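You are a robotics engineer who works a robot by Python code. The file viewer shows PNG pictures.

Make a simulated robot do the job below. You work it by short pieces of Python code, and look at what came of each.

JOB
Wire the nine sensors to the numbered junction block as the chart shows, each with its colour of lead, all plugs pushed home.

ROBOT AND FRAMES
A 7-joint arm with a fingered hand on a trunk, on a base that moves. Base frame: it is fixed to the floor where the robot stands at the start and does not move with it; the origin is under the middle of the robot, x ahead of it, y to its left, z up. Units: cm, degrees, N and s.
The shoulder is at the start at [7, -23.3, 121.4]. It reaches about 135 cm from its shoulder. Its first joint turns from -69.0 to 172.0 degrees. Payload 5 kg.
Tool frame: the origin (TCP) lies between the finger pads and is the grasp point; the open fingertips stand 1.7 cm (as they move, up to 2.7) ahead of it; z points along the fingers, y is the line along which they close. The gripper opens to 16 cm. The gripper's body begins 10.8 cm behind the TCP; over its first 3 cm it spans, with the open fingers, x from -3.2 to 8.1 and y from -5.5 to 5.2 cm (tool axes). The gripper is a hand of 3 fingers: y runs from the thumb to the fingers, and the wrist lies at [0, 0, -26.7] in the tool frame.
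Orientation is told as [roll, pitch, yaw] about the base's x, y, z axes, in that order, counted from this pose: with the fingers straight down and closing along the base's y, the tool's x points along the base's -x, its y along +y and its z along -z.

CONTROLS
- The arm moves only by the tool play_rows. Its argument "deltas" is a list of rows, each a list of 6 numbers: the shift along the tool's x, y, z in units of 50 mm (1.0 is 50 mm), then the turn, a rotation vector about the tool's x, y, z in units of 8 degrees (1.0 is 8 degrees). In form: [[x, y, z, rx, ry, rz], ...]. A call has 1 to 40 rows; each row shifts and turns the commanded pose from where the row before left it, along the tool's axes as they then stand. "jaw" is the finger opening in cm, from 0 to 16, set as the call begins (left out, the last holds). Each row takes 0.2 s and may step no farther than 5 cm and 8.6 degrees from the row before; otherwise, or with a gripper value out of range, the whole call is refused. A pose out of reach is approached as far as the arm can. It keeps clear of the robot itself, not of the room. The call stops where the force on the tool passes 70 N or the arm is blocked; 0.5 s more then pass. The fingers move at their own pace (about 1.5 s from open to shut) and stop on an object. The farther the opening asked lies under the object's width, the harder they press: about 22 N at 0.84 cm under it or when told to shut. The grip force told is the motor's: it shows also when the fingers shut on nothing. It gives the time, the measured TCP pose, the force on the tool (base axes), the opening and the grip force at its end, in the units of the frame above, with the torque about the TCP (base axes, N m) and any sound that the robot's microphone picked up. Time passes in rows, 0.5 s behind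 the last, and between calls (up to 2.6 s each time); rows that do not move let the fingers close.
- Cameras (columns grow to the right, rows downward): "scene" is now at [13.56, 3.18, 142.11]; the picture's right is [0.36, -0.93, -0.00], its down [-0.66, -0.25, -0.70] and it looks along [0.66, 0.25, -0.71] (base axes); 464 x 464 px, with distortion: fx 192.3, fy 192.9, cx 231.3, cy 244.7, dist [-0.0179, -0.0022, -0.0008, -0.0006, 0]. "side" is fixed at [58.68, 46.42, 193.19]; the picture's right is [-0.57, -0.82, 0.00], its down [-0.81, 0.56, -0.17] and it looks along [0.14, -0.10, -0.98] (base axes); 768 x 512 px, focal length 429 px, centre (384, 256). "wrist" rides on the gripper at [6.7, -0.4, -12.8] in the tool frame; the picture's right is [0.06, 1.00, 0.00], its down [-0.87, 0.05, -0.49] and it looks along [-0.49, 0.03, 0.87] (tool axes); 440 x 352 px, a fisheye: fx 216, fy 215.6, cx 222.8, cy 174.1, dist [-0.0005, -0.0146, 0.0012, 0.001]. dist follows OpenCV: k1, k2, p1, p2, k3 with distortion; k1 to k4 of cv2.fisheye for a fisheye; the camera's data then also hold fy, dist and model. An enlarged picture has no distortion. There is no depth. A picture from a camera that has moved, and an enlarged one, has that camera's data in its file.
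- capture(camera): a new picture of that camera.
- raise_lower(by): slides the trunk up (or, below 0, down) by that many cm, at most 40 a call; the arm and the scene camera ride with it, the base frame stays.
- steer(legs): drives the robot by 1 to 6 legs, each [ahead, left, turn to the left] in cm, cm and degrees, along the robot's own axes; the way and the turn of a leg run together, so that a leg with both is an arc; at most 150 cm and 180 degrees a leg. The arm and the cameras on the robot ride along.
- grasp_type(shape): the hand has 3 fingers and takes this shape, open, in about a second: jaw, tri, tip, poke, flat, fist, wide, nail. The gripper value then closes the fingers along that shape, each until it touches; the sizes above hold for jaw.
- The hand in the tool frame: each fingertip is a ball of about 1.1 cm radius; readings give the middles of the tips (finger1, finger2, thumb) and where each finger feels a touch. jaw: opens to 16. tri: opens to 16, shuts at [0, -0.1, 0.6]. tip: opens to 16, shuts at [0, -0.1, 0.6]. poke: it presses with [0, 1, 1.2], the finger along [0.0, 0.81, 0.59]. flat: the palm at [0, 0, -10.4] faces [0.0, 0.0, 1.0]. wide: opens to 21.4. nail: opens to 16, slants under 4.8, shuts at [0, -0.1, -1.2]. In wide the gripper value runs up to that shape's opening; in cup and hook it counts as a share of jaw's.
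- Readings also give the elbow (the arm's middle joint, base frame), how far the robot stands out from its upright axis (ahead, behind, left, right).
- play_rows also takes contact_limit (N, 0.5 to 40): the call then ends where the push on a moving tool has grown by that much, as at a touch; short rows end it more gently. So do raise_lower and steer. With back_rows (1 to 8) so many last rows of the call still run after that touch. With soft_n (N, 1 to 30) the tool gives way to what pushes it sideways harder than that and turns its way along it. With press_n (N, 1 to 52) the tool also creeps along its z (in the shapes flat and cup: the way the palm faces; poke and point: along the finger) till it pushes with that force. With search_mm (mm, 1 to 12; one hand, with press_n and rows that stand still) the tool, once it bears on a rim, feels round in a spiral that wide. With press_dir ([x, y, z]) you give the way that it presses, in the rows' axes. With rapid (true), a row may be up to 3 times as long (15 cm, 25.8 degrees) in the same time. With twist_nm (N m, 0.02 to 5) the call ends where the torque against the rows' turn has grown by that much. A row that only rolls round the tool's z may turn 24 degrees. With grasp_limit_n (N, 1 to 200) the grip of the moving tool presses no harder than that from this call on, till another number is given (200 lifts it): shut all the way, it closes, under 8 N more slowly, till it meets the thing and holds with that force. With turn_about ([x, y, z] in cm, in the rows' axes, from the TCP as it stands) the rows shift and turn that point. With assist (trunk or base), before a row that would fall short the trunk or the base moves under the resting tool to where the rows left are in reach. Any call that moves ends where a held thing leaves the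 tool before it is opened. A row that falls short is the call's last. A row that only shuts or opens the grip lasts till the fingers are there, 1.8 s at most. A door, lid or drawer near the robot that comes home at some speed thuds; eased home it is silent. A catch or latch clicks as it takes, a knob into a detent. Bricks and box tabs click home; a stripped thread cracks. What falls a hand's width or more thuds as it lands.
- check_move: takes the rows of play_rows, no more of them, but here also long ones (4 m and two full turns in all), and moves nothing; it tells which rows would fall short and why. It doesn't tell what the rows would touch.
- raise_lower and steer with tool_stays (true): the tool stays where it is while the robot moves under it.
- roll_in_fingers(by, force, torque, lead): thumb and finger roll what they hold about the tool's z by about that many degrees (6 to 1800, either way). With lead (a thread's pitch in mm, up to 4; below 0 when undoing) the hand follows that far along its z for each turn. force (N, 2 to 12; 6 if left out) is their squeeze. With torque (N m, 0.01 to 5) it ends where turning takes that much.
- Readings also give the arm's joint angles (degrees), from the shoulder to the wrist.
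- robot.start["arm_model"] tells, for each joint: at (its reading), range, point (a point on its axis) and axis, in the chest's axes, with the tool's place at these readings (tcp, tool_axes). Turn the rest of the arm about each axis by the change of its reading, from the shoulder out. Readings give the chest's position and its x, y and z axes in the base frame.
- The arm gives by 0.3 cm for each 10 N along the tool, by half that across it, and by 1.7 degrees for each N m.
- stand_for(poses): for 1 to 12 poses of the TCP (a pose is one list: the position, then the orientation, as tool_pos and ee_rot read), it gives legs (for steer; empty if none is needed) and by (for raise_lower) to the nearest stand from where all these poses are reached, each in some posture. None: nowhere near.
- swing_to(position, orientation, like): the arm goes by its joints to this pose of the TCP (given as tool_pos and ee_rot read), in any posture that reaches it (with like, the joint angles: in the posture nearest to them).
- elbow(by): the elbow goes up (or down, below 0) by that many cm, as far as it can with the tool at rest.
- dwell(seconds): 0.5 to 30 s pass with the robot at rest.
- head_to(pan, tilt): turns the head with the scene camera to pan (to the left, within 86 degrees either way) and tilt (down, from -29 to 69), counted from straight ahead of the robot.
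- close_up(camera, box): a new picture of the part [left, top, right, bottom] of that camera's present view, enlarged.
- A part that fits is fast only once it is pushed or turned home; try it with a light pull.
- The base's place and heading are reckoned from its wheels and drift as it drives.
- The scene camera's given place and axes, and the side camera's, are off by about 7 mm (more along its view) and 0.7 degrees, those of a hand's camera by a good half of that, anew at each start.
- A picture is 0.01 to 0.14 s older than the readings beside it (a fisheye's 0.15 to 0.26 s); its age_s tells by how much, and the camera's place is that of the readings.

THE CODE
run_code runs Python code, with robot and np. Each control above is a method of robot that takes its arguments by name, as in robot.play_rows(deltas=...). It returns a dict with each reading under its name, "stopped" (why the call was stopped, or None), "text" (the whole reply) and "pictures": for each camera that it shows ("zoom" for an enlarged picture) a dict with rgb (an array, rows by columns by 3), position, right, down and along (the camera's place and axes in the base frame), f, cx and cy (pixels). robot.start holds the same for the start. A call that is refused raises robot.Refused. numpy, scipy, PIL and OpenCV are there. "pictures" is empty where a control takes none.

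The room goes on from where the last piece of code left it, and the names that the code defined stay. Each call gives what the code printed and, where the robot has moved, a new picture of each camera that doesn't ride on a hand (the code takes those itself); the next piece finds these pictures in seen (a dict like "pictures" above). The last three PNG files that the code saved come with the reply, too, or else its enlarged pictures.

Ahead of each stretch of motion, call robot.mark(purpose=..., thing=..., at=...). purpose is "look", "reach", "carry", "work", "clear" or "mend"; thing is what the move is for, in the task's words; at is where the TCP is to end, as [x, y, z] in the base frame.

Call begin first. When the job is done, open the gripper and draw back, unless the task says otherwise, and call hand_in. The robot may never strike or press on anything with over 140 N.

Request:
begin()

```text
The code runs in /workdir/runs/start0.
time: 0.0
tool_pos: [28.82, 38.63, 119.3]
ee_rot: [0.0, 0.1, 0.0]
ft_force: [-0.2, -0.1, -0.5]
torque: [0.01, -0.02, -0.01]
opening: 15.97
grip_force: 0.2
shape: jaw
fingertips: [[1.51, 9.03, 0.73], [-1.51, 8.97, 0.7], [0.0, -9.2, 0.42]]
joint angles: [129.7, -19.3, -72.2, 101.9, -83.7, 36.6, 129.2]
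elbow: [45.99, -1.5, 155.23]
trunk travel left (down, up): [-60.4, 33.6]
robot x, y, heading: [-0.03, -0.11, -0.1]
stands out: [56.8, 28.0, 48.8, 32.1]
chest position: [0.31, 0.05, 121.29]
chest axes: [[1.0, 0.0, -0.003], [0.0, 1.0, -0.0003], [0.003, 0.0003, 1.0]]
head pan, tilt: [21.1, 45.0]
at 0 s; pictures: scene, side
```

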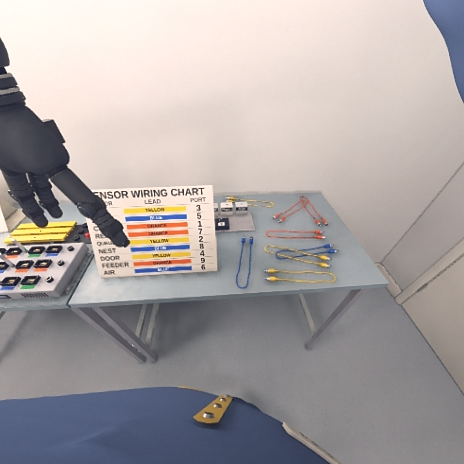

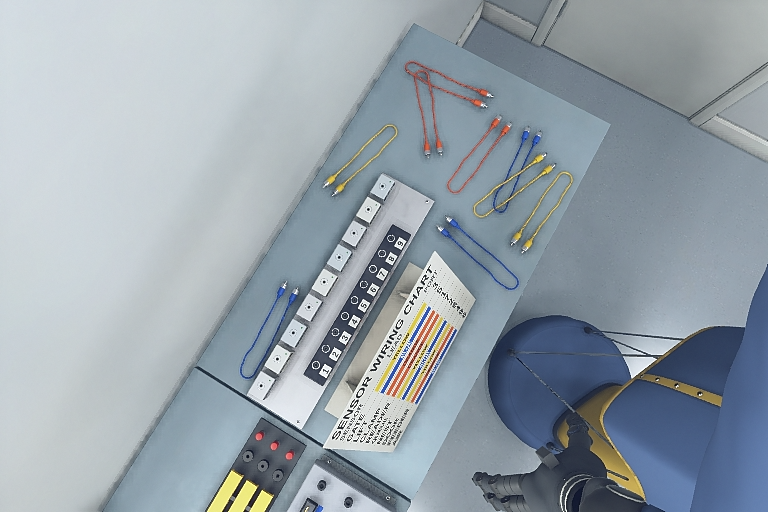

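```python
print(robot.start.keys())
print(robot.start['arm_model'])
for k,v in robot.start['pictures'].items():
    print(k,{a:b for a,b in v.items() if a!='rgb'})
from PIL import Image
def sv(r,name,key='zoom'):
    Image.fromarray(r['pictures'][key]['rgb']).save(name)
r=robot.close_up(camera='scene',box=[80,175,230,285]); sv(r,'a.png'); print(r['text'])
r=robot.close_up(camera='side',box=[310,240,490,460]); sv(r,'b.png')
r=robot.close_up(camera='side',box=[230,160,450,430]); sv(r,'c.png')
```

```text
dict_keys(['stopped', 'text', 'time', 'tool_pos', 'ee_rot', 'ft_force', 'torque', 'opening', 'grip_force', 'shape', 'fingertips', 'joint angles', 'elbow', 'trunk travel left (down, up)', 'robot x, y, heading', 'stands out', 'chest position', 'chest axes', 'head pan, tilt', 'pictures', 'arm_model'])
{'at': [129.68, -19.29, -72.16, 101.86, -83.68, 36.58, 129.23], 'range': [[-66.0, 170.0], [-23.0, 147.0], [-147.0, 147.0], [2.0, 144.0], [-84.0, 84.0], [-115.0, 115.0], [-172.0, 172.0]], 'point': [[6.63, -14.57, 0.07], [6.63, -23.36, 0.07], [18.84, -17.8, 10.26], [45.68, -1.44, 34.17], [23.52, 34.9, 32.56], [27.91, 38.45, 25.02], [27.94, 38.45, 19.52]], 'axis': [[0.0, -1.0, -0.0003], [0.6408, 0.0003, -0.7677], [0.7246, 0.3301, 0.6049], [-0.5323, -0.2895, 0.7956], [0.6192, 0.5077, 0.599], [-0.6324, 0.7746, -0.0028], [0.0048, 0.0003, -1.0]], 'slides': [False, False, False, False, False, False, False], 'tcp': [28.04, 38.46, -1.65], 'tool_axes': [[-1.0, 0.0, -0.0048], [0.0, 1.0, 0.0003], [0.0048, 0.0003, -1.0]]}
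scene {'position': array([ 13.56,   3.18, 142.11]), 'right': array([ 3.598e-01, -9.330e-01, -8.000e-04]), 'down': array([-0.6621, -0.2548, -0.7048]), 'along': array([ 0.6574,  0.2541, -0.7094]), 'f': 192.3, 'cx': 231.3, 'cy': 244.7, 'fy': 192.9, 'dist': array([-0.0179, -0.0022, -0.0008, -0.0006,  0.    ]), 'model': 'radial', 'age_s': 0.032}
wrist {'position': array([ 22.28,  38.2 , 132.2 ]), 'right': array([-6.36e-02,  9.98e-01, -9.00e-04]), 'down': array([0.8691, 0.0559, 0.4914]), 'along': array([ 0.4905,  0.0305, -0.8709]), 'f': 216.0, 'cx': 222.8, 'cy': 174.1, 'fy': 215.6, 'dist': array([-0.0005, -0.0146,  0.0012,  0.001 ]), 'model': 'fisheye', 'age_s': 0.225}
side {'position': array([ 58.68,  46.42, 193.19]), 'right': array([-0.569 , -0.8223,  0.    ]), 'down': array([-0.8097,  0.5603, -0.1747]), 'along': array([ 0.1436, -0.0994, -0.9846]), 'f': 428.6, 'cx': 384.0, 'cy': 256.0, 'age_s': 0.031}
3.05 times; it has an f, cx and cy of its own
at 0 s; pictures: a.png, b.png, c.png
```

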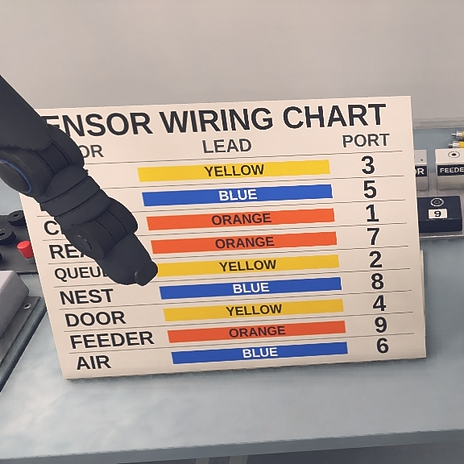

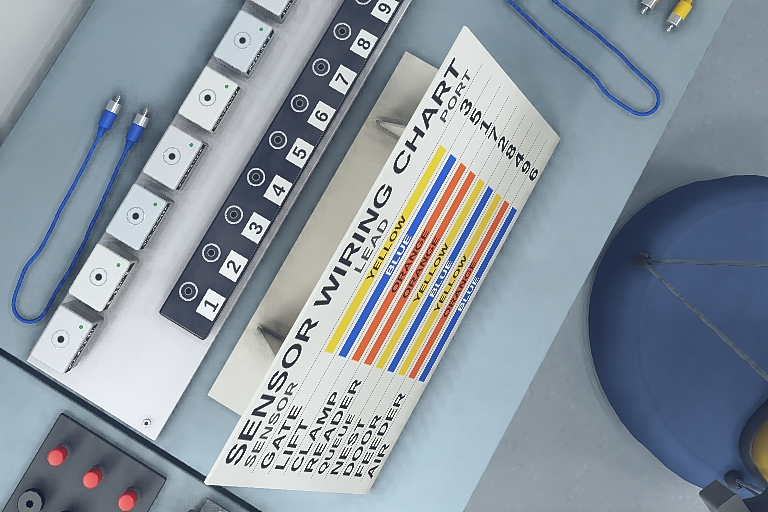

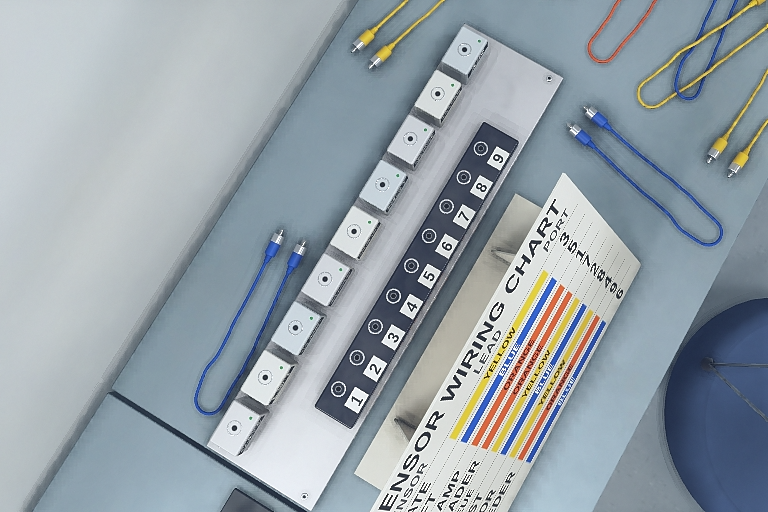

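```python
r=robot.close_up(camera='scene',box=[200,185,280,245]); sv(r,'a.png'); print(r['text'])
r=robot.close_up(camera='side',box=[380,40,600,300]); sv(r,'b.png')
r=robot.capture(camera='wrist'); sv(r,'c.png','wrist')
```

```text
5.79 times; it has an f, cx and cy of its own
at 0 s; pictures: a.png, b.png, c.png
```

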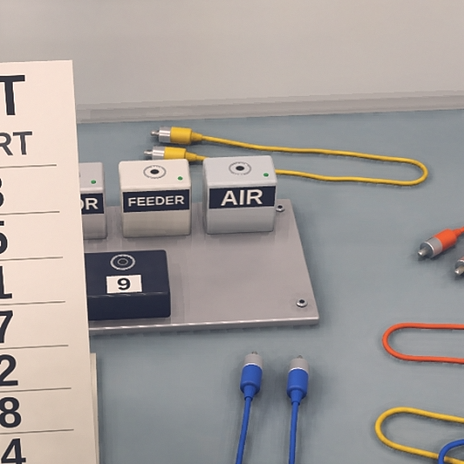

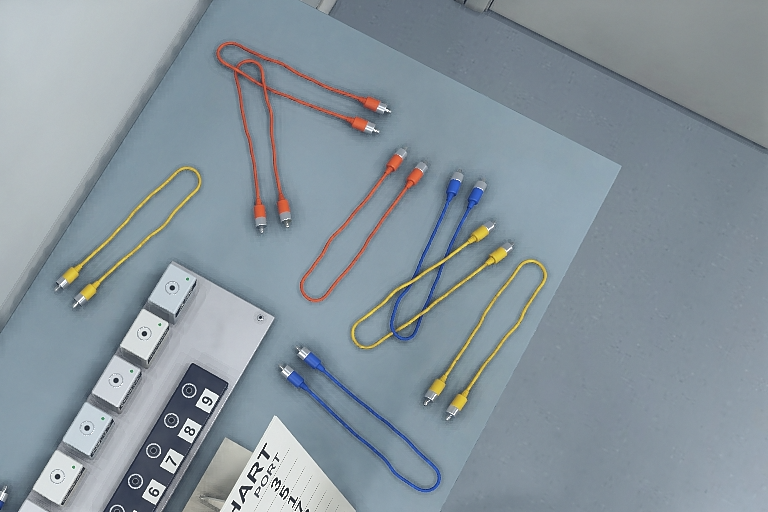

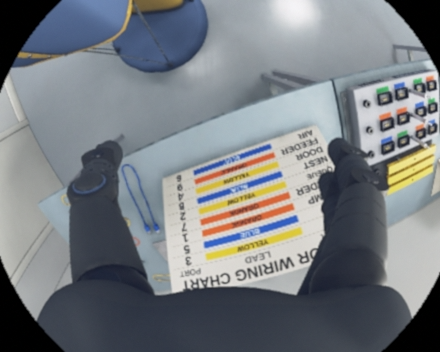

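```python
r=robot.close_up(camera='side',box=[410,190,500,250]); sv(r,'a.png'); print(r['text'])
r=robot.close_up(camera='side',box=[320,165,440,285]); sv(r,'b.png')
r=robot.close_up(camera='scene',box=[225,190,350,300]); sv(r,'c.png')
```

```text
8.53 times; it has an f, cx and cy of its own
at 0 s; pictures: a.png, b.png, c.png
```

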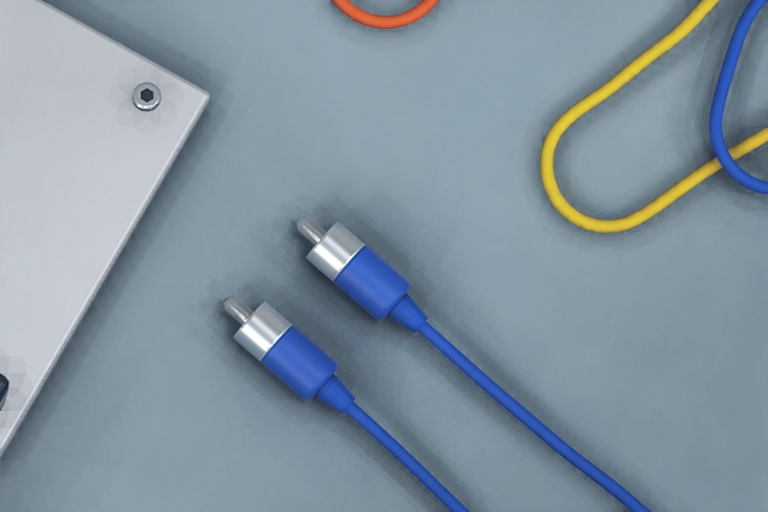

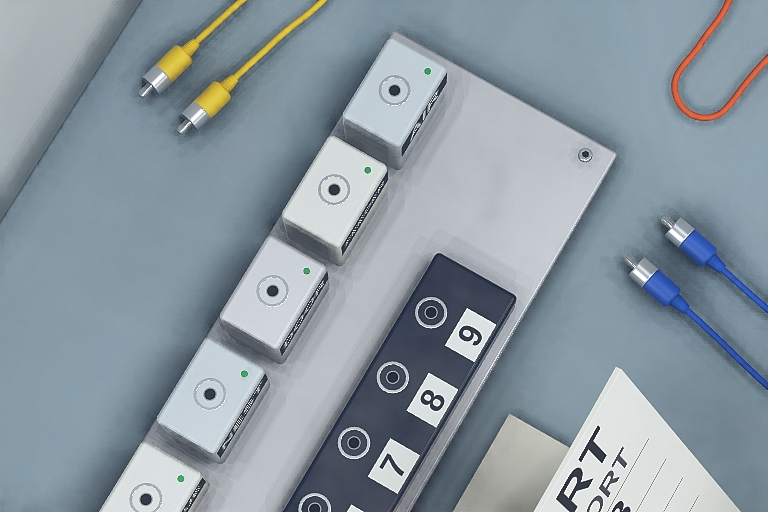

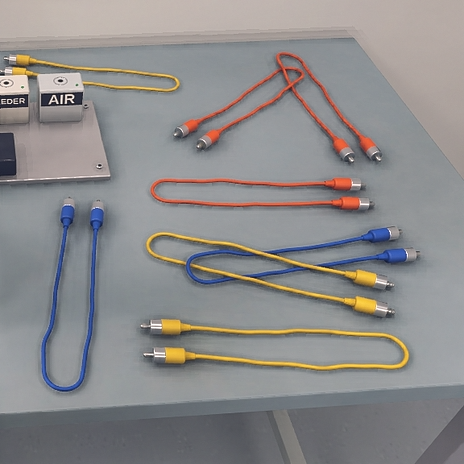

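```python
import cv2, pickle
from scipy.spatial.transform import Rotation as Ro
np.set_printoptions(precision=2,suppress=True,linewidth=150)
def ray(p,u,v):
    fx=p['f']; fy=p.get('fy',fx)
    K=np.array([[fx,0,p['cx']],[0,fy,p['cy']],[0,0,1.]])
    pt=np.array([[[u,v]]],float)
    if p.get('model')=='fisheye':
        x,y=cv2.fisheye.undistortPoints(pt,K,np.array(p['dist'],float))[0,0]
    elif 'dist' in p and p['dist'] is not None:
        x,y=cv2.undistortPoints(pt,K,np.array(p['dist'],float))[0,0]
    else:
        x,y=(u-p['cx'])/fx,(v-p['cy'])/fy
    d=np.array(p['along'])+x*np.array(p['right'])+y*np.array(p['down'])
    return np.array(p['position'],float),d/np.linalg.norm(d)
def proj(p,X):
    X=np.atleast_2d(np.array(X,float))-np.array(p['position'])
    c=np.stack([X@p['right'],X@p['down'],X@p['along']],1)
    fx=p['f']; fy=p.get('fy',fx)
    K=np.array([[fx,0,p['cx']],[0,fy,p['cy']],[0,0,1.]])
    if p.get('model')=='fisheye':
        o=cv2.fisheye.projectPoints(c[None],np.zeros(3),np.zeros(3),K,np.array(p['dist'],float))[0][0]
    else:
        d=np.array(p.get('dist',np.zeros(5)),float)
        o=cv2.projectPoints(c,np.zeros(3),np.zeros(3),K,d)[0][:,0]
    return o
def onz(p,u,v,z):
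    o,d=ray(p,u,v); return o+d*(z-o[2])/d[2]
def tri(obs):
    A=np.zeros((3,3));b=np.zeros(3);rs=[]
    for p,u,v in obs:
        o,d=ray(p,u,v);M=np.eye(3)-np.outer(d,d);A+=M;b+=M@o;rs.append((o,M))
    X=np.linalg.solve(A,b)
    return X,[round(float(np.linalg.norm(M@(X-o))),2) for o,M in rs]
def cu(cam,box,name=None):
    r=robot.close_up(camera=cam,box=[float(b) for b in box]); p=r['pictures']['zoom']
    if name: Image.fromarray(p['rgb']).save(name)
    return p
A=cu('scene',[200,185,280,245]); B=cu('side',[320,165,440,285]); C=cu('scene',[225,190,350,300]); D=cu('side',[380,40,600,300])
print({a:b for a,b in B.items() if a!='rgb'})
print('AIR',tri([(A,240,169),(B,394,90)]))
print('FEEDER',tri([(A,155,172),(B,334,189)]))
print('p9',tri([(A,123,262),(B,431,312)]))
print('screw',tri([(A,301,302),(B,585,155)]))
print('bluetip1',tri([(A,299,357),(B,665,219)]))
print('bluetip2',tri([(A,254,355),(B,628,259)]))
print('table corner',tri([(C,354,38),(robot.start['pictures']['side'],415,24)]))
print('yel tip',tri([(C,141,326),(D,426,404)]),tri([(C,143,356),(D,447,420)]))
print('or tip',tri([(C,366,186),(D,405,147)]),tri([(C,374,205),(D,425,160)]))
print('yel far',tri([(A,151,133),(D,56,292)]),tri([(A,145,154),(D,74,308)]))
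S0=robot.start['pictures']['scene'];T0=robot.start['pictures']['side']
print('chart top right',tri([(S0,213,185),(T0,436,251)]),'chart bottom right',tri([(S0,217,270),(T0,476,294)]),'bottom left',tri([(S0,99,277),(T0,394,452)]))
```

```text
{'position': array([ 58.68,  46.42, 193.19]), 'right': array([-0.57, -0.82,  0.  ]), 'down': array([-0.81,  0.56, -0.17]), 'along': array([ 0.14, -0.1 , -0.98]), 'f': 1828.6, 'cx': 401.1, 'cy': 388.3, 'age_s': 0.031}
AIR (array([88.25, 26.59, 90.94]), [0.26, 0.26])
FEEDER (array([85.26, 32.88, 91.02]), [0.28, 0.28])
p9 (array([76.53, 32.06, 88.35]), [0.31, 0.31])
screw (array([79.68, 18.4 , 85.93]), [0.27, 0.27])
bluetip1 (array([73.67, 16.73, 85.82]), [0.27, 0.27])
bluetip2 (array([72.95, 19.99, 85.57]), [0.29, 0.29])
table corner (array([124.14,  -9.41,  85.3 ]), [0.17, 0.17])
yel tip (array([57.98,  7.41, 85.47]), [0.34, 0.34]) (array([54.75,  6.36, 85.19]), [0.34, 0.34])
or tip (array([ 88.43, -12.59,  85.18]), [0.16, 0.16]) (array([ 85.33, -13.67,  85.12]), [0.21, 0.21])
yel far (array([97.94, 38.58, 86.11]), [0.22, 0.22]) (array([94.79, 37.85, 85.89]), [0.26, 0.26])
chart top right (array([ 65.57,  29.46, 111.39]), [0.19, 0.19]) chart bottom right (array([52.64, 22.9 , 85.57]), [1.02, 1.02]) bottom left (array([33.99, 60.62, 86.2 ]), [0.66, 0.66])
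at 0 s; pictures: 012_zoom.png, 013_zoom.png, 014_zoom.png
```

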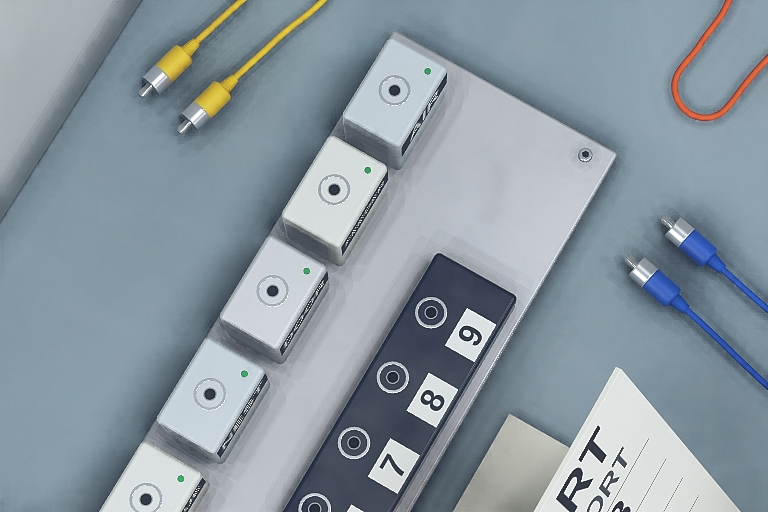

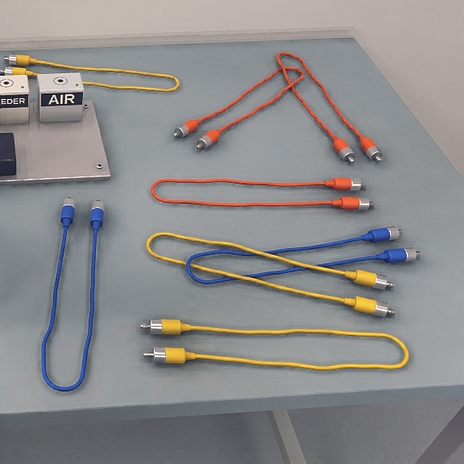

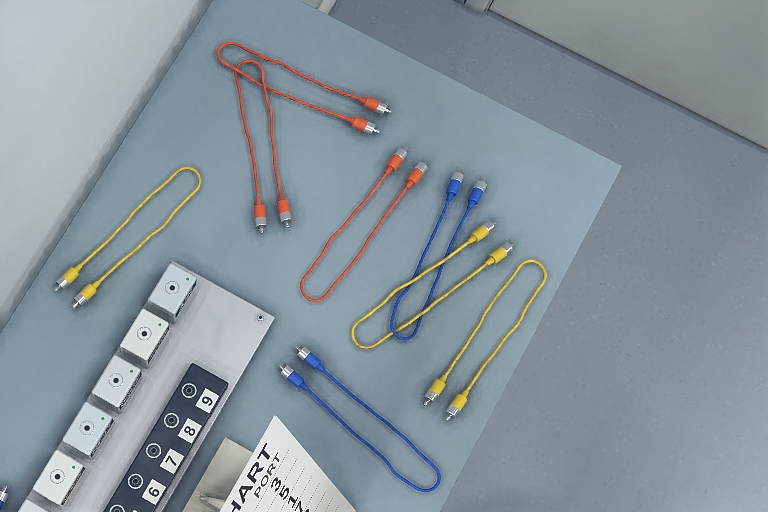

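```python
import os,glob
def side_tiles(region=(180,0,620,480),w=128,h=85.33):
    tiles=[]
    y=region[1]
    while y<region[3]:
        x=region[0]
        while x<region[2]:
            x1=min(x+w,768);y1=min(y+h,512)
            tiles.append(cu('side',[x1-w,y1-h,x1,y1]))
            x+=w-8
        y+=h-8
    return tiles
TH=np.radians(25.0)
ea=np.array([np.cos(TH),np.sin(TH),0]);eb=np.array([-np.sin(TH),np.cos(TH),0]);ez=np.array([0,0,1.])
def ab(X): X=np.array(X,float); return np.array([X@ea,X@eb,X[2]])
def xyz(a,b,z): return a*ea+b*eb+z*ez
def ortho(tiles,z,a0,a1,b0,b1,s,grid=5,name=None):
    # picture: right = -b, up = +a
    W=int((b1-b0)*s);H=int((a1-a0)*s)
    bb=b1-(np.arange(W)+.5)/s; aa=a1-(np.arange(H)+.5)/s
    BB,AA=np.meshgrid(bb,aa)
    P=AA[...,None]*ea+BB[...,None]*eb+z*ez
    out=np.zeros((H,W,3),np.uint8);best=np.full((H,W),-1e9)
    for p in tiles:
        X=P-p['position'];c=X@p['along']
        u=(X@p['right'])/c*p['f']+p['cx'];v=(X@p['down'])/c*p.get('fy',p['f'])+p['cy']
        h,w=p['rgb'].shape[:2]
        m=np.minimum(np.minimum(u,w-1-u),np.minimum(v,h-1-v))
        ok=(m>0)&(m>best)&(c>0)
        if not ok.any(): continue
        im=cv2.remap(p['rgb'],u.astype(np.float32),v.astype(np.float32),cv2.INTER_LINEAR)
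        out[ok]=im[ok];best[ok]=m[ok]
    raw=out.copy()
    if grid:
        for a in np.arange(np.ceil(a0/grid)*grid,a1,grid):
            y=int((a1-a)*s);cv2.line(out,(0,y),(12,y),(0,0,0),1);cv2.putText(out,'%g'%a,(14,y+4),0,0.4,(0,0,0),1)
            for b in np.arange(np.ceil(b0/grid)*grid,b1,grid):
                x=int((b1-b)*s);cv2.circle(out,(x,y),1,(255,0,255),-1)
        for b in np.arange(np.ceil(b0/grid)*grid,b1,grid):
            x=int((b1-b)*s);cv2.line(out,(x,0),(x,12),(0,0,0),1);cv2.putText(out,'%g'%b,(x-8,24),0,0.4,(0,0,0),1)
    if name: Image.fromarray(out).save(name)
    return raw
tiles0=side_tiles()
print(len(tiles0))
ortho(tiles0,85.6,50,115,-65,55,11,name='map.png');
```

```text
28
at 0 s; pictures: map.png
```

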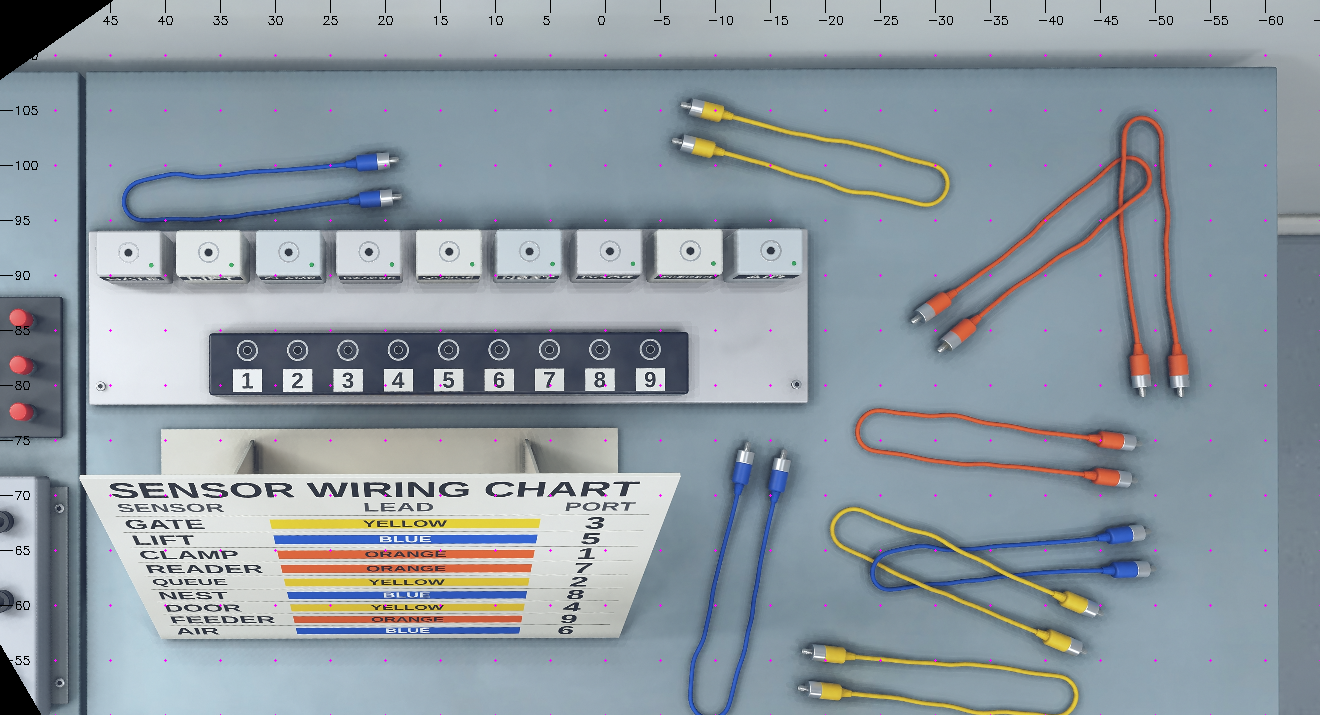

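```python
ortho(tiles0,85.6,66,78,-20,-8,60,grid=1,name='a.png');
ortho(tiles0,85.0,35,120,-75,65,8,name='b.png');
r=robot.capture(camera='scene'); Image.fromarray(cv2.resize(r['pictures']['scene']['rgb'],None,fx=2,fy=2,interpolation=cv2.INTER_CUBIC)).save('c.png')
AM=robot.start['arm_model']
Q0=np.radians(AM['at']);PT=np.array(AM['point']);AX=np.array(AM['axis']);AX/=np.linalg.norm(AX,axis=1)[:,None]
LIM=np.radians(AM['range']);TCP0=np.array(AM['tcp']);R0=np.array(AM['tool_axes']).T
def rod(k,t):
    K=np.array([[0,-k[2],k[1]],[k[2],0,-k[0]],[-k[1],k[0],0]]);return np.eye(3)+np.sin(t)*K+(1-np.cos(t))*K@K
def fk(q):
    R=np.eye(3);t=np.zeros(3);pts=[];axs=[]
    for i in range(7):
        pts.append(R@PT[i]+t);axs.append(R@AX[i])
        Ri=rod(AX[i],q[i]-Q0[i]);ti=PT[i]-Ri@PT[i]
        t=R@ti+t;R=R@Ri
    return R@TCP0+t,R@R0,np.array(pts),np.array(axs)
p,R,pts,axs=fk(np.zeros(7));print(p,R,pts,axs,sep='\n')
print(ab([7,-23.3,121.4]))
```

```text
[   7.02  -23.32 -134.61]
[[ 0.  1.  0.]
 [ 1. -0.  0.]
 [ 0.  0. -1.]]
[[   6.63  -14.57    0.07]
 [   6.63  -23.36    0.07]
 [   6.68  -23.36  -16.78]
 [  10.56  -23.35  -56.08]
 [   6.92  -23.33  -98.52]
 [   6.94  -23.33 -107.94]
 [   6.96  -23.32 -113.44]]
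[[ 0. -1. -0.]
 [-1.  0. -0.]
 [ 0.  0. -1.]
 [-0. -1. -0.]
 [-1.  0. -0.]
 [-0. -1. -0.]
 [ 0.  0. -1.]]
[ -3.5  -24.08 121.4 ]
at 0 s; pictures: a.png, b.png, c.png
```

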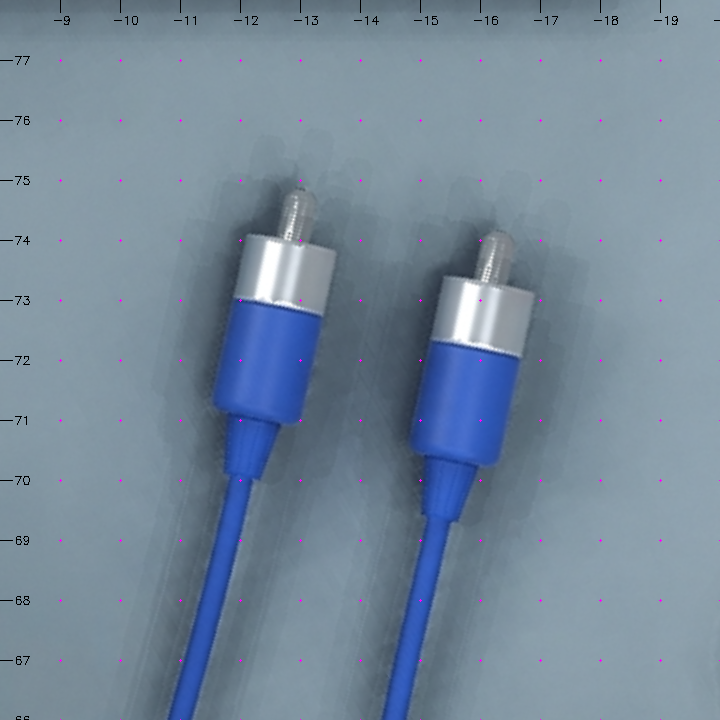

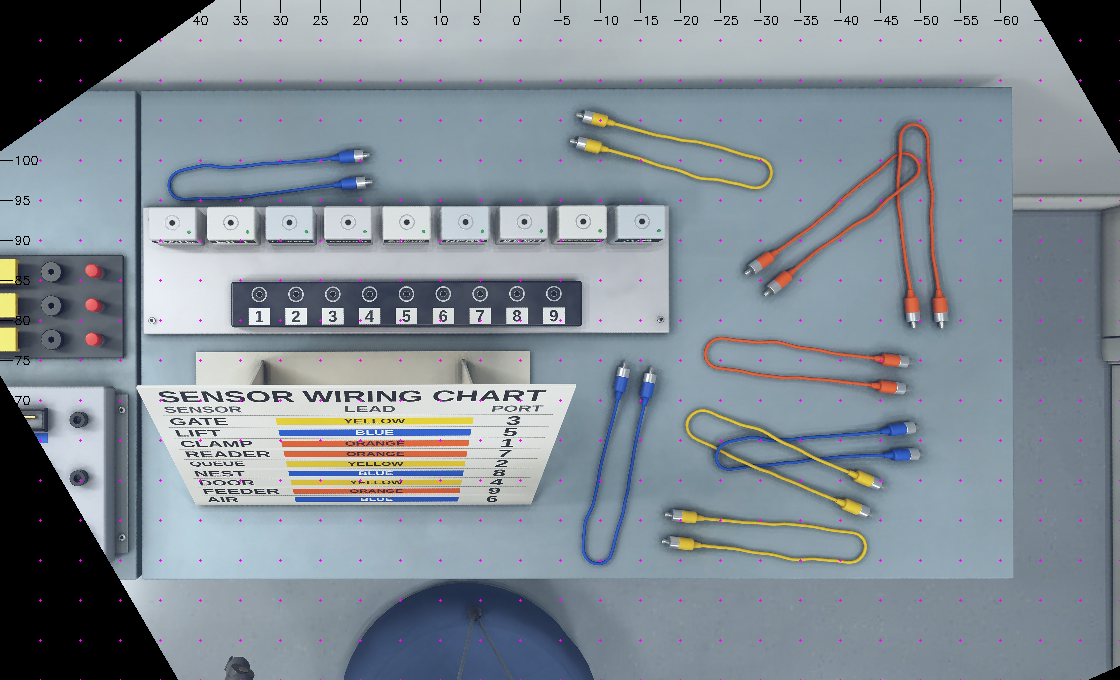

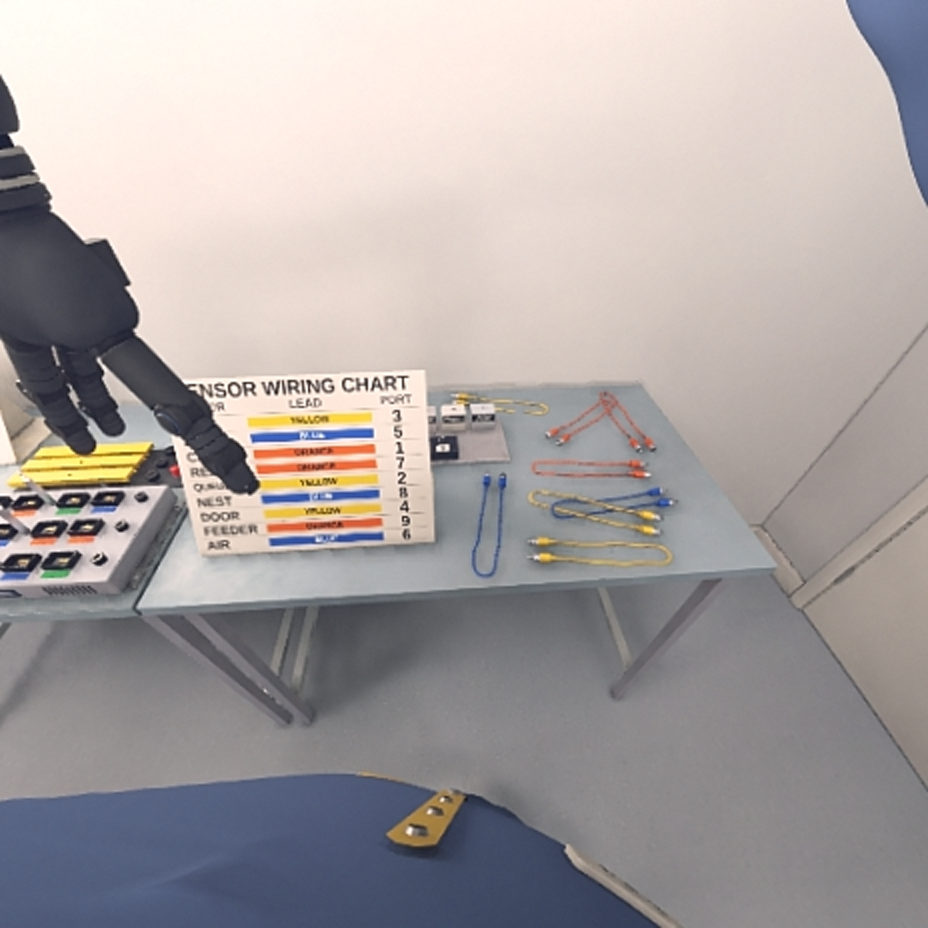

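```python
def hdir(deg): # direction in table frame: 0=+a (away), 90=+b (left)
    t=np.radians(deg); return np.cos(t)*ea+np.sin(t)*eb
def Rtilt(psi,tilt):
    # tool x points (horizontally) along psi; tilt>0: fingers point forward along psi, camera on top
    p=hdir(psi);t=np.radians(tilt)
    z=p*np.sin(t)-ez*np.cos(t);x=p*np.cos(t)+ez*np.sin(t)
    return np.stack([x,np.cross(z,x),z],1)
def Rz(d):
    t=np.radians(d);return np.array([[np.cos(t),-np.sin(t),0],[np.sin(t),np.cos(t),0],[0,0,1]])
def ik(pc,Rc,q,it=60,qn=None):
    q=q.copy()
    for k in range(it):
        p,R,pts,axs=fk(q)
        e=np.r_[(pc-p)/30,Ro.from_matrix(Rc@R.T).as_rotvec()]
        if np.abs(e).max()<5e-4: return q,True
        J=np.vstack([np.cross(axs,p-pts).T/30,axs.T])
        act=np.ones(7)
        for _ in range(3):
            Ja=J*act
            dq=Ja.T@np.linalg.solve(Ja@Ja.T+1e-3*np.eye(6),e)
            bad=((q<=LIM[:,0]+1e-6)&(dq<0))|((q>=LIM[:,1]-1e-6)&(dq>0))
            if not (bad&(act>0)).any():break
            act[bad]=0
        m=np.abs(dq).max()
        if m>0.4:dq*=0.4/m
        q=np.clip(q+dq,LIM[:,0],LIM[:,1])
    return q,False
def margin(q): return np.degrees(np.minimum(q-LIM[:,0],LIM[:,1]-q)).min()
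def chart_dist(P):
    A_=np.stack([P@ea,P@eb,P[:,2]],1)
    p0=np.array([57,85.]);p1=np.array([72,111.4]);d=p1-p0
    t=np.clip(((A_[:,[0,2]]-p0)@d)/(d@d),0,1)
    dd=np.linalg.norm(A_[:,[0,2]]-(p0+t[:,None]*d),axis=1)
    db=np.maximum(0,np.maximum(-1.3-A_[:,1],A_[:,1]-40.5))
    return np.hypot(dd,db)
def clear(q,cp,cR):
    p,R,pts,_=fk(q);W=pts@cR.T+cp;p=cR@p+cp;R=cR@R
    segs=[(W[1],W[3],7.5),(W[3],W[4],6),(W[4],W[5],5),(W[5],p-R[:,2]*12,5)]
    c=99;w=99
    for s0,s1,rad in segs:
        P=s0+(s1-s0)*np.linspace(0,1,9)[:,None]
        c=min(c,chart_dist(P).min()-rad);w=min(w,(112-P@ea).min()-rad)
    return c,w
rng=np.random.default_rng(0)
def sols(P,R,cp,cR,n=14):
    out=[]
    for i in range(n):
        q0=np.radians([rng.uniform(20,130),rng.uniform(0,80),rng.uniform(-90,40),rng.uniform(30,110),0,0,rng.uniform(-160,160)])
        q,ok=ik(cR.T@(P-cp),cR.T@R,q0)
        if ok: out.append((q,margin(q))+clear(q,cp,cR))
    return out
targets={'bl_near':((72,-14,85.9),-10,55),'ye_front':((54,-21,85.9),85,55),'ye_mid':((58,-42,85.9),-118,55),'bl_mid':((65,-47,85.9),-85,55),
 'or_mid':((73,-46,85.9),-97,55),'or_diag':((86,-31,85.9),128,55),'or_tow':((82,-50,85.9),182,50),'ye_far':((103,-9,85.9),75,55),'bl_far':((100,21,85.9),-85,55),
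 'p1R':((83,32,90.6),-90,-35),'p1L':((83,32,90.6),90,-35),'p9R':((83,-3,90.6),-90,-35),'p9L':((83,-3,90.6),90,-35),
 's1R':((91,42,93.3),-90,-35),'s1L':((91,42,93.3),90,-35),'s9R':((91,-13,93.3),-90,-35),'s9L':((91,-13,93.3),90,-35)}
import time
for (ba,bb,hd,hz) in [(25,5,0,140),(25,0,25,140),(25,10,-25,140)]:
    cp=xyz(ba,bb,hz);cR=Rz(25+hd);print('base',ba,bb,hd,hz);t0=time.time()
    for k,(c,psi,tl) in targets.items():
        s=sols(xyz(*c),Rtilt(psi,tl),cp,cR)
        s=sorted(s,key=lambda t:-min(t[1],t[2]*4,t[3]*6+10))
        if s: print('  %-9s n=%d'%(k,len(s)),np.degrees(s[0][0]).round(0),'m %.0f chart %.1f wall %.1f'%s[0][1:], 'j7:',sorted(int(np.degrees(t[0][6])) for t in s)[::3])
        else: print('  ',k,'none')
    print(time.time()-t0)
```

```text
base 25 5 0 140
  bl_near   n=11 [-29.  14. -34. 140.  60. -42.  66.] m 4 chart 5.8 wall 44.7 j7: [-116, 63, 64, 65]
  ye_front  n=6 [-36.  39.  24. 131. -83.   8. 107.] m 1 chart 25.4 wall 53.9 j7: [107, 114]
   ye_mid none
  bl_mid    n=8 [ -7. -21.  15. 131.  82. -25.  52.] m 2 chart 7.4 wall 41.3 j7: [52, 52, 52]
   or_mid none
  or_diag   n=4 [  85.   52. -121.   81.  -66.   57.   76.] m 18 chart 41.0 wall 5.2 j7: [67, 76]
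  or_tow    n=6 [ 90.  -1. 129.  77.  64.  57. 106.] m 18 chart 25.3 wall 4.5 j7: [85, 110]
  ye_far    n=9 [ 38.  48. -50.  94. -50.   9. 130.] m 34 chart 33.0 wall 6.5 j7: [117, 123, 125]
   bl_far none
  p1R       n=12 [ 66.  17. -87. 108. -56. -19. -13.] m 28 chart 6.0 wall 20.1 j7: [-21, -16, -11, -2]
   p1L none
  p9R       n=12 [ 55.  53. -72. 121. -60.  -5. -32.] m 23 chart 12.2 wall 22.2 j7: [-36, -32, -30, -28]
   p9L none
  s1R       n=9 [ 79.   6. -98.  92. -47.  -7.  -9.] m 29 chart 14.0 wall 13.9 j7: [-28, -19, -6]
   s1L none
  s9R       n=8 [ 70.  59. -85. 112. -55.   9. -39.] m 29 chart 22.8 wall 16.0 j7: [-45, -42, 1]
   s9L none
10.22363805770874
base 25 0 25 140
  bl_near   n=8 [-47. -22.  -2. 144.  31. -33.  70.] m 0 chart 5.8 wall 44.7 j7: [68, 69, 69]
  ye_front  n=7 [-45.  98. -56. 136.  36.  12. 110.] m 8 chart 25.4 wall 35.4 j7: [100, 108, 109]
  ye_mid    n=1 [ 80. -21. 141. 136.  12.  -1.  56.] m 2 chart -1.3 wall 24.0 j7: [56]
  bl_mid    n=2 [ 73. -22. 145. 139. -13. -25.  50.] m 1 chart -4.6 wall 26.4 j7: [50]
  or_mid    n=1 [ 80. -22. 135. 130.   4.  -6.  42.] m 1 chart 1.2 wall 24.2 j7: [42]
  or_diag   n=7 [  70.   85. -107.   95.  -59.   50.   83.] m 25 chart 38.0 wall 5.3 j7: [73, 78, 116]
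  or_tow    n=3 [ 75.  13. 110.  88.  83.  36. 104.] m 1 chart 15.7 wall 1.1 j7: [67]
  ye_far    n=7 [ -3.  71. -21. 108. -29.   9. 140.] m 32 chart 33.0 wall 6.5 j7: [121, 144, 151]
   bl_far none
  p1R       n=14 [ 68.  40. -88. 118. -49. -24.  -3.] m 26 chart 6.0 wall 11.4 j7: [-12, -11, -10, -2, 3]
   p1L none
  p9R       n=12 [ 39.  80. -66. 132. -42. -10. -27.] m 12 chart 12.2 wall 21.6 j7: [-31, -26, -26, -21]
  p9L       n=4 [ 105.   17. -140.  119.  -74.   10. -153.] m 7 chart 6.0 wall 9.3 j7: [-154, -151]
  s1R       n=10 [ 78.  30. -95. 103. -45. -14.  -1.] m 39 chart 14.0 wall 8.3 j7: [-14, -6, -3, 7]
   s1L none
  s9R       n=13 [-11.  72.   2. 123. -63.   1. -38.] m 21 chart 22.8 wall 15.2 j7: [-40, -35, -33, -33, -16]
  s9L       n=2 [ 106.   33. -137.  118.  -84.    3. -167.] m 0 chart 14.0 wall 8.6 j7: [-167]
7.989100933074951
base 25 10 -25 140
  bl_near   n=12 [  1.  29. -66. 134.  64. -55.  79.] m 10 chart 5.8 wall 44.7 j7: [-106, -97, 60, 68]
  ye_front  n=7 [ 23.  65. -52. 123. -59.  17. 112.] m 21 chart 25.4 wall 53.9 j7: [108, 109, 142]
   ye_mid none
  bl_mid    n=8 [ -3. -20.  -5. 120.  79. -25.  51.] m 3 chart 6.8 wall 41.2 j7: [50, 51, 51]
   or_mid none
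  or_diag   n=8 [  88.   11. -140.   56.  -69.   77.   61.] m 7 chart 39.0 wall 4.9 j7: [47, 47, 61]
   or_tow none
  ye_far    n=7 [ 65.  25. -86.  78. -43.  22. 131.] m 41 chart 33.0 wall 6.5 j7: [107, 123, 131]
   bl_far none
  p1R       n=10 [ 72.  -4. -97.  99. -53.  -8. -20.] m 19 chart 6.0 wall 21.8 j7: [-31, -27, -24, 9]
   p1L none
  p9R       n=8 [  85.   27. -109.  109.  -42.    9.  -34.] m 35 chart 12.2 wall 24.0 j7: [-46, -44, -38]
   p9L none
  s1R       n=10 [ 67. -16. -86.  79. -63.  -9. -28.] m 7 chart 6.9 wall 13.8 j7: [-40, -28, -19, 1]
   s1L none
  s9R       n=5 [  99.   24. -126.   99.  -29.   26.  -34.] m 21 chart 22.8 wall 16.0 j7: [-56, -33]
  s9L       n=3 [ 102.  -13. -128.   92.  -83.    3.  166.] m 1 chart 14.0 wall 15.6 j7: [165]
8.4772367477417
at 0 s; pictures: none, as the robot has not moved
```

```python
KS=[np.array([[0,-k[2],k[1]],[k[2],0,-k[0]],[-k[1],k[0],0]]) for k in AX];K2=[K@K for K in KS]
def fkb(Q):
    n=len(Q);R=np.tile(np.eye(3),(n,1,1));t=np.zeros((n,3));pts=np.zeros((n,7,3));axs=np.zeros((n,7,3))
    for i in range(7):
        pts[:,i]=R@PT[i]+t;axs[:,i]=R@AX[i]
        d=Q[:,i]-Q0[i]
        Ri=np.eye(3)+np.sin(d)[:,None,None]*KS[i]+(1-np.cos(d))[:,None,None]*K2[i]
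        ti=PT[i]-Ri@PT[i]
        t=(R@ti[...,None])[...,0]+t;R=R@Ri
    return R@TCP0+t,R@R0,pts,axs
def ikb(Pc,Rc,Q,it=45):
    Q=Q.copy();mid=LIM.mean(1);half=(LIM[:,1]-LIM[:,0])/2
    for k in range(it):
        p,R,pts,axs=fkb(Q)
        e=np.concatenate([(Pc-p)/30,Ro.from_matrix(Rc@R.transpose(0,2,1)).as_rotvec()],1)
        J=np.concatenate([np.cross(axs,p[:,None]-pts)/30,axs],2).transpose(0,2,1)
        m=np.minimum(Q-LIM[:,0],LIM[:,1]-Q)
        g=-np.sign(Q-mid)*np.exp(-m/0.25)*(0.5 if k<it-8 else 0)
        JJ=J@J.transpose(0,2,1)+2e-3*np.eye(6)
        dq=g+(J.transpose(0,2,1)@np.linalg.solve(JJ,(e-(J@g[...,None])[...,0])[...,None]))[...,0]
        mm=np.abs(dq).max(1,keepdims=True);dq*=np.minimum(1,0.4/(mm+1e-9))
        Q=np.clip(Q+dq,LIM[:,0],LIM[:,1])
    return Q,np.abs(e).max(1)<3e-3
def clearb(Q,cp,cR):
    p,R,pts,_=fkb(Q);W=pts@cR.T+cp;p=p@cR.T+cp;z=R[:,:,2]@cR.T
    c=np.full(len(Q),99.);w=c.copy()
    for s0,s1,rad in [(W[:,1],W[:,3],7.5),(W[:,3],W[:,4],6),(W[:,4],W[:,5],5),(W[:,5],p-z*12,5)]:
        P=s0[:,None]+(s1-s0)[:,None]*np.linspace(0,1,7)[None,:,None]
        c=np.minimum(c,chart_dist(P.reshape(-1,3)).reshape(len(Q),-1).min(1)-rad);w=np.minimum(w,(112-P@ea).min(1)-rad)
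    return c,w
def evalstand(st,targets,n=12,verbose=False):
    ba,bb,hd,hz=st;cp=xyz(ba,bb,hz);cR=Rz(25+hd)
    Ps=np.repeat([cR.T@(xyz(*c)-cp) for c,_,_ in targets.values()],n,0);Rs=np.repeat([cR.T@Rtilt(p,t) for _,p,t in targets.values()],n,0)
    N=len(Ps);Q=np.radians(np.stack([rng.uniform(20,130,N),rng.uniform(0,80,N),rng.uniform(-120,20,N),rng.uniform(30,110,N),np.zeros(N),np.zeros(N),rng.uniform(-160,160,N)],1))
    Q,ok=ikb(Ps,Rs,Q);c,w=clearb(Q,cp,cR)
    m=np.degrees(np.minimum(Q-LIM[:,0],LIM[:,1]-Q)).min(1)
    sc=np.where(ok&(c>3)&(w>2),m,-1).reshape(-1,n)
    if verbose:
        for i,k in enumerate(targets):
            j=i*n+sc[i].argmax();print('  %-9s'%k,np.degrees(Q[j]).round(0),'m %.0f chart %.1f wall %.1f'%(sc[i].max(),c[j],w[j]))
    return sc.max(1)
T2={k:v for k,v in targets.items() if not k.endswith('L')}
T2['sec1']=((82,-22,85.9),-90,50);T2['sec2']=((100,-10,85.9),-90,55);T2['sec3']=((85,-38,85.9),-90,55)
print(' '*22,' '.join('%8s'%k for k in T2))
t0=time.time();res=[]
for ba in (15,28):
  for bb in (-10,10,30,50):
    for hd in (0,-30,-60):
      for hz in (152,):
        s=evalstand((ba,bb,hd,hz),T2);res.append(((ba,bb,hd,hz),s));print('%-22s'%str((ba,bb,hd,hz)),' '.join('%8.0f'%x for x in s))
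print(time.time()-t0)
```

```text
bl_near ye_front   ye_mid   bl_mid   or_mid  or_diag   or_tow   ye_far   bl_far      p1R      p9R      s1R      s9R     sec1     sec2     sec3
(15, -10, 0, 152)            25       24        1       -1       -1       25       -1       44       -1       23       45        8       43       -1       -1       -1
(15, -10, -30, 152)          26       34       -1       -1       -1       -1       -1       15       -1       -1       22       -1       23       -1       -1       -1
(15, -10, -60, 152)          22       33       -1        1        0       -1       -1       -1       -1       -1       -1       -1       -1       -1       -1       -1
(15, 10, 0, 152)             23       32       -1        8       -1        3        0       45       -1       42       43       30       41        0       -1        0
(15, 10, -30, 152)           32       42       -1        7        2       -1       -1       23       -1        9       36       -1       34       -1       -1        7
(15, 10, -60, 152)           34       36       -1       15       12       -1       -1       -1       -1       -1       -1       -1       -1       -1       -1        1
(15, 30, 0, 152)             25       47       -1       23       13        2       -1       48       -1       43       40       44       35        0       -1        2
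(15, 30, -30, 152)           33       35       -1       24       16       -1       -1        7       -1       26       36       12       31        0       -1       23
(15, 30, -60, 152)           41       28        6       32       18       -1       -1       -1       -1       -1        3       -1       -1       -1       -1        4
(15, 50, 0, 152)             36       44       13       42       31       -1       -1       19       -1       43       36       42       29        6        5       36
(15, 50, -30, 152)           44       22       13       48       40       -1       -1       -1       -1       38       31       26        6       -1       -1       44
(15, 50, -60, 152)           41        1       23       29       -1       -1       -1       -1       -1        1       -1       -1       -1       -1       -1       -1
(28, -10, 0, 152)            22       17        1       -1       -1       32       12       45       -1       25       30       14       35        0       -1       -1
(28, -10, -30, 152)          28       24       -1        1       -1       20       -1       30       -1       -1       29       -1       33       -1       -1       -1
(28, -10, -60, 152)          33       34       -1        3       -1       -1       -1       -1       -1       -1        2       -1        1       -1       -1       -1
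(28, 10, 0, 152)             16       25       -1        9       -1       22       14       46       -1       37       28       34       37       -1       -1       -1
(28, 10, -30, 152)           22       33       -1       10       -1        0        5       40       -1       16       39        3       38       -1       -1       -1
(28, 10, -60, 152)           29       35       -1       11        5       -1       -1       -1       -1       -1       13       -1        9        0       -1        9
(28, 30, 0, 152)             19       41        0       25       13       -1        2       51       -1       29       34       39       38        1       -1       11
(28, 30, -30, 152)           24       36       -1       23       13       -1       -1       44       -1       34       36       21       34        0       -1       14
(28, 30, -60, 152)           34       30        2       30       22       -1       -1       -1       -1        5       20       -1       10       -1       -1       23
(28, 50, 0, 152)             26       50        3       50       35       -1       -1       49       -1       29       37       35       29        2        1       32
(28, 50, -30, 152)           24       26       13       47       35       -1       -1       21       -1       38       32       37       26        5        0       35
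(28, 50, -60, 152)           43        4       22       43       30       -1       -1       -1       -1       15       18        4       -1       -1       -1       20
4.102315187454224
at 0 s; pictures: none, as the robot has not moved
```

```python
print('legs',[ab(onz(S0,u/2,v/2,0)) for u,v in [(290,722),(310,722),(617,697)]])
ortho(tiles0,85.3,54,72,-40,-18,36,grid=0,name='a.png');
ortho(tiles0,85.3,88,106,-56,-36,36,grid=0,name='b.png');
T3={'bl_near':((72,-14,85.9),-10,55),'ye_front':((54,-21,85.9),85,55),'ye_mid':((56.5,-41,85.9),-115,45),'bl_mid':((65,-47,85.9),-85,45),
 'or_mid':((73,-46,85.9),-97,45),'or_diag':((86,-31,85.9),128,45),'or_tow':((82,-50,85.9),182,45),'ye_far':((103,-9,85.9),75,55),'bl_far':((100,21,85.9),-85,45),
 'p1R':((83,32,90.6),-90,-35),'p9R':((83,-3,90.6),-90,-35),'s1R':((91,42,93.3),-90,-45),'s9R':((91,-13,93.3),-90,-45),'back1':((102,40,85.9),85,55),'back2':((102,10,85.9),85,55)}
print(' '*22,' '.join('%8s'%k for k in T3))
for ba,bb in [(15,10),(25,0),(25,10),(20,20),(15,30),(15,45),(15,60),(15,80),(25,80)]:
    for hd in (15,0,-20):
      for hz in (135,153):
        s=evalstand((ba,bb,hd,hz),T3,n=20);print('%-22s'%str((ba,bb,hd,hz)),' '.join('%8.0f'%x for x in s))
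```

```text
3       18       -1       45       -1       42       43       34       46       29       46
(15, 10, -20, 135)           12       23        1        2        2        6        2       40       -1       21       39       13       41        2       33
(15, 10, -20, 153)           30       39        2        6        4       -1        0       38       -1       20       41       10       42       -1       25
(25, 0, 15, 135)             -1        3       -1       -1        1       19       20       33       -1       29       13       42       23       32       32
(25, 0, 15, 153)             17       21        2        4        0       30       16       45       -1       40       26       45       36       41       46
(25, 0, 0, 135)               0        4        0       -1       -1       23       16       34       -1       34       20       29       30       30       33
(25, 0, 0, 153)              20       23        2        3        0       28       15       46       -1       35       32       28       42       26       44
(25, 0, -20, 135)             6        9        3       -1        2       24        2       36       -1       14       30        7       41        8       34
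(25, 0, -20, 153)            25       27        1        2        1       24        8       44       -1       15       41        7       44        2       30
(25, 10, 15, 135)            -1        9       -1       -1        2       14       25       37        0       21       13       35       27       31       34
(25, 10, 15, 153)            16       27        0       16        5       26       17       47       -1       34       26       46       39       46       45
(25, 10, 0, 135)             -1       11       -1       -1       -1       17       18       37       -1       29       20       39       33       32       36
(25, 10, 0, 153)             18       28        0       12        3       24       15       45       -1       41       32       38       44       36       46
(25, 10, -20, 135)            3       15        0       -1        1       18       10       38       -1       24       30       17       41       17       37
(25, 10, -20, 153)           23       32        1       10        2       17        6       47       -1       25       40       16       43       13       36
(20, 20, 15, 135)            -1       20       -1       13       14        4       18       40        0       22       22       34       37       33       38
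(20, 20, 15, 153)            19       36        2       24       12       20        8       47       -1       34       34       46       49       45       47
(20, 20, 0, 135)              1       21        4        4       -1       11       13       40       -1       30       28       43       38       34       38
(20, 20, 0, 153)             21       37        0       13        9       14        1       48       -1       41       40       45       45       41       48
(20, 20, -20, 135)            8       27       -1        2        2        0        3       41       -1       32       37       24       38        0       40
(20, 20, -20, 153)           26       42        1       18        9       -1        1       46       -1       32       39       23       40       -1       36
(15, 30, 15, 135)             6       32       20       22       25       -1        8       43        0       25       32       37       31       35       42
(15, 30, 15, 153)            24       47        7       29       18       -1        3       51        0       37       44       48       46       45       48
(15, 30, 0, 135)              8       34       11       12       11        1        0       43       -1       33       33       45       31       -1       42
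(15, 30, 0, 153)             26       49        4       28       17       -1        6       49       -1       44       41       50       40       44       50
(15, 30, -20, 135)           14       33        0       10        3       -1       -1       41       -1       39       35       30       34        0       41
(15, 30, -20, 153)           31       42        3       27       18       -1       -1       29       -1       37       38       27       35       18       33
(15, 45, 15, 135)            16       38       24       38       16        3        4       48        0       25       43       35       32       -1       46
(15, 45, 15, 153)            31       38       17       44       34       -1       -1       42        2       37       45       46       38       46       51
(15, 45, 0, 135)             17       44       10       25       23        0       -1       43        0       32       26       42       24       -1       43
(15, 45, 0, 153)             33       51       14       45       33       -1       -1       30        0       43       37       49       33       47       47
(15, 45, -20, 135)           23       23        5       24       15       -1       -1       31       -1       40       30       42       21       -1       40
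(15, 45, -20, 153)           38       34       13       43       35       -1       -1       -1       -1       40       34       38       18       27       25
(15, 60, 15, 135)            29       33       30       41       33       -1       -1       33        0       30       40       37       16       -1       41
(15, 60, 15, 153)            37       31       33       56       46       -1       -1       -1        5       41       38       48       21       46       41
(15, 60, 0, 135)             28       31       12       41       30       -1       -1       25        1       35       18       43        9       -1       36
(15, 60, 0, 153)             42       30       30       52       46       -1       -1       -1        4       43       32       47       12       50       28
(15, 60, -20, 135)           28        3       15       40       33       -1       -1       -1        1       36       25       42        7       -1       -1
(15, 60, -20, 153)           48       10       30       50       44       -1       -1       -1        2       39       28       42       -1       33       -1
(15, 80, 15, 135)            27       -1       39       53       30       -1       -1       -1       14       43       26       33       -1       -1       -1
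(15, 80, 15, 153)            35       -1       37       29       -1       -1       -1       -1       17       45       21       48       -1       53       -1
(15, 80, 0, 135)             32       -1       35       53       26       -1       -1       -1        5       25       -1       35       -1       -1       -1
(15, 80, 0, 153)             46       -1       34       28       -1       -1       -1       -1       14       37        9       42       -1       42       -1
(15, 80, -20, 135)           33       -1       38       44       11       -1       -1       -1        5       30        4       36       -1       -1       -1
(15, 80, -20, 153)           44       -1       22       -1       -1       -1       -1       -1       18       34       -1       38       -1       -1       -1
(25, 80, 15, 135)            24       -1       44       46       47       -1       -1       -1        7       33       43       36        6       48       17
(25, 80, 15, 153)            32       -1       47       41       23       -1       -1       -1       12       44       34       47       -1       55       15
(25, 80, 0, 135)             29        4       35       55       39       -1       -1       -1        2       25       13       34       -1       -1       15
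(25, 80, 0, 153)             38       -1       47       43       22       -1       -1       -1       11       40       21       44       -1       48       -1
(25, 80, -20, 135)           31       -1       34       54       33       -1       -1       -1        5       29        5       37       -1       -1       -1
(25, 80, -20, 153)           46       -1       40       35       -1       -1       -1       -1        7       34        5       40       -1       41       -1
at 0 s; pictures: a.png, b.png
```

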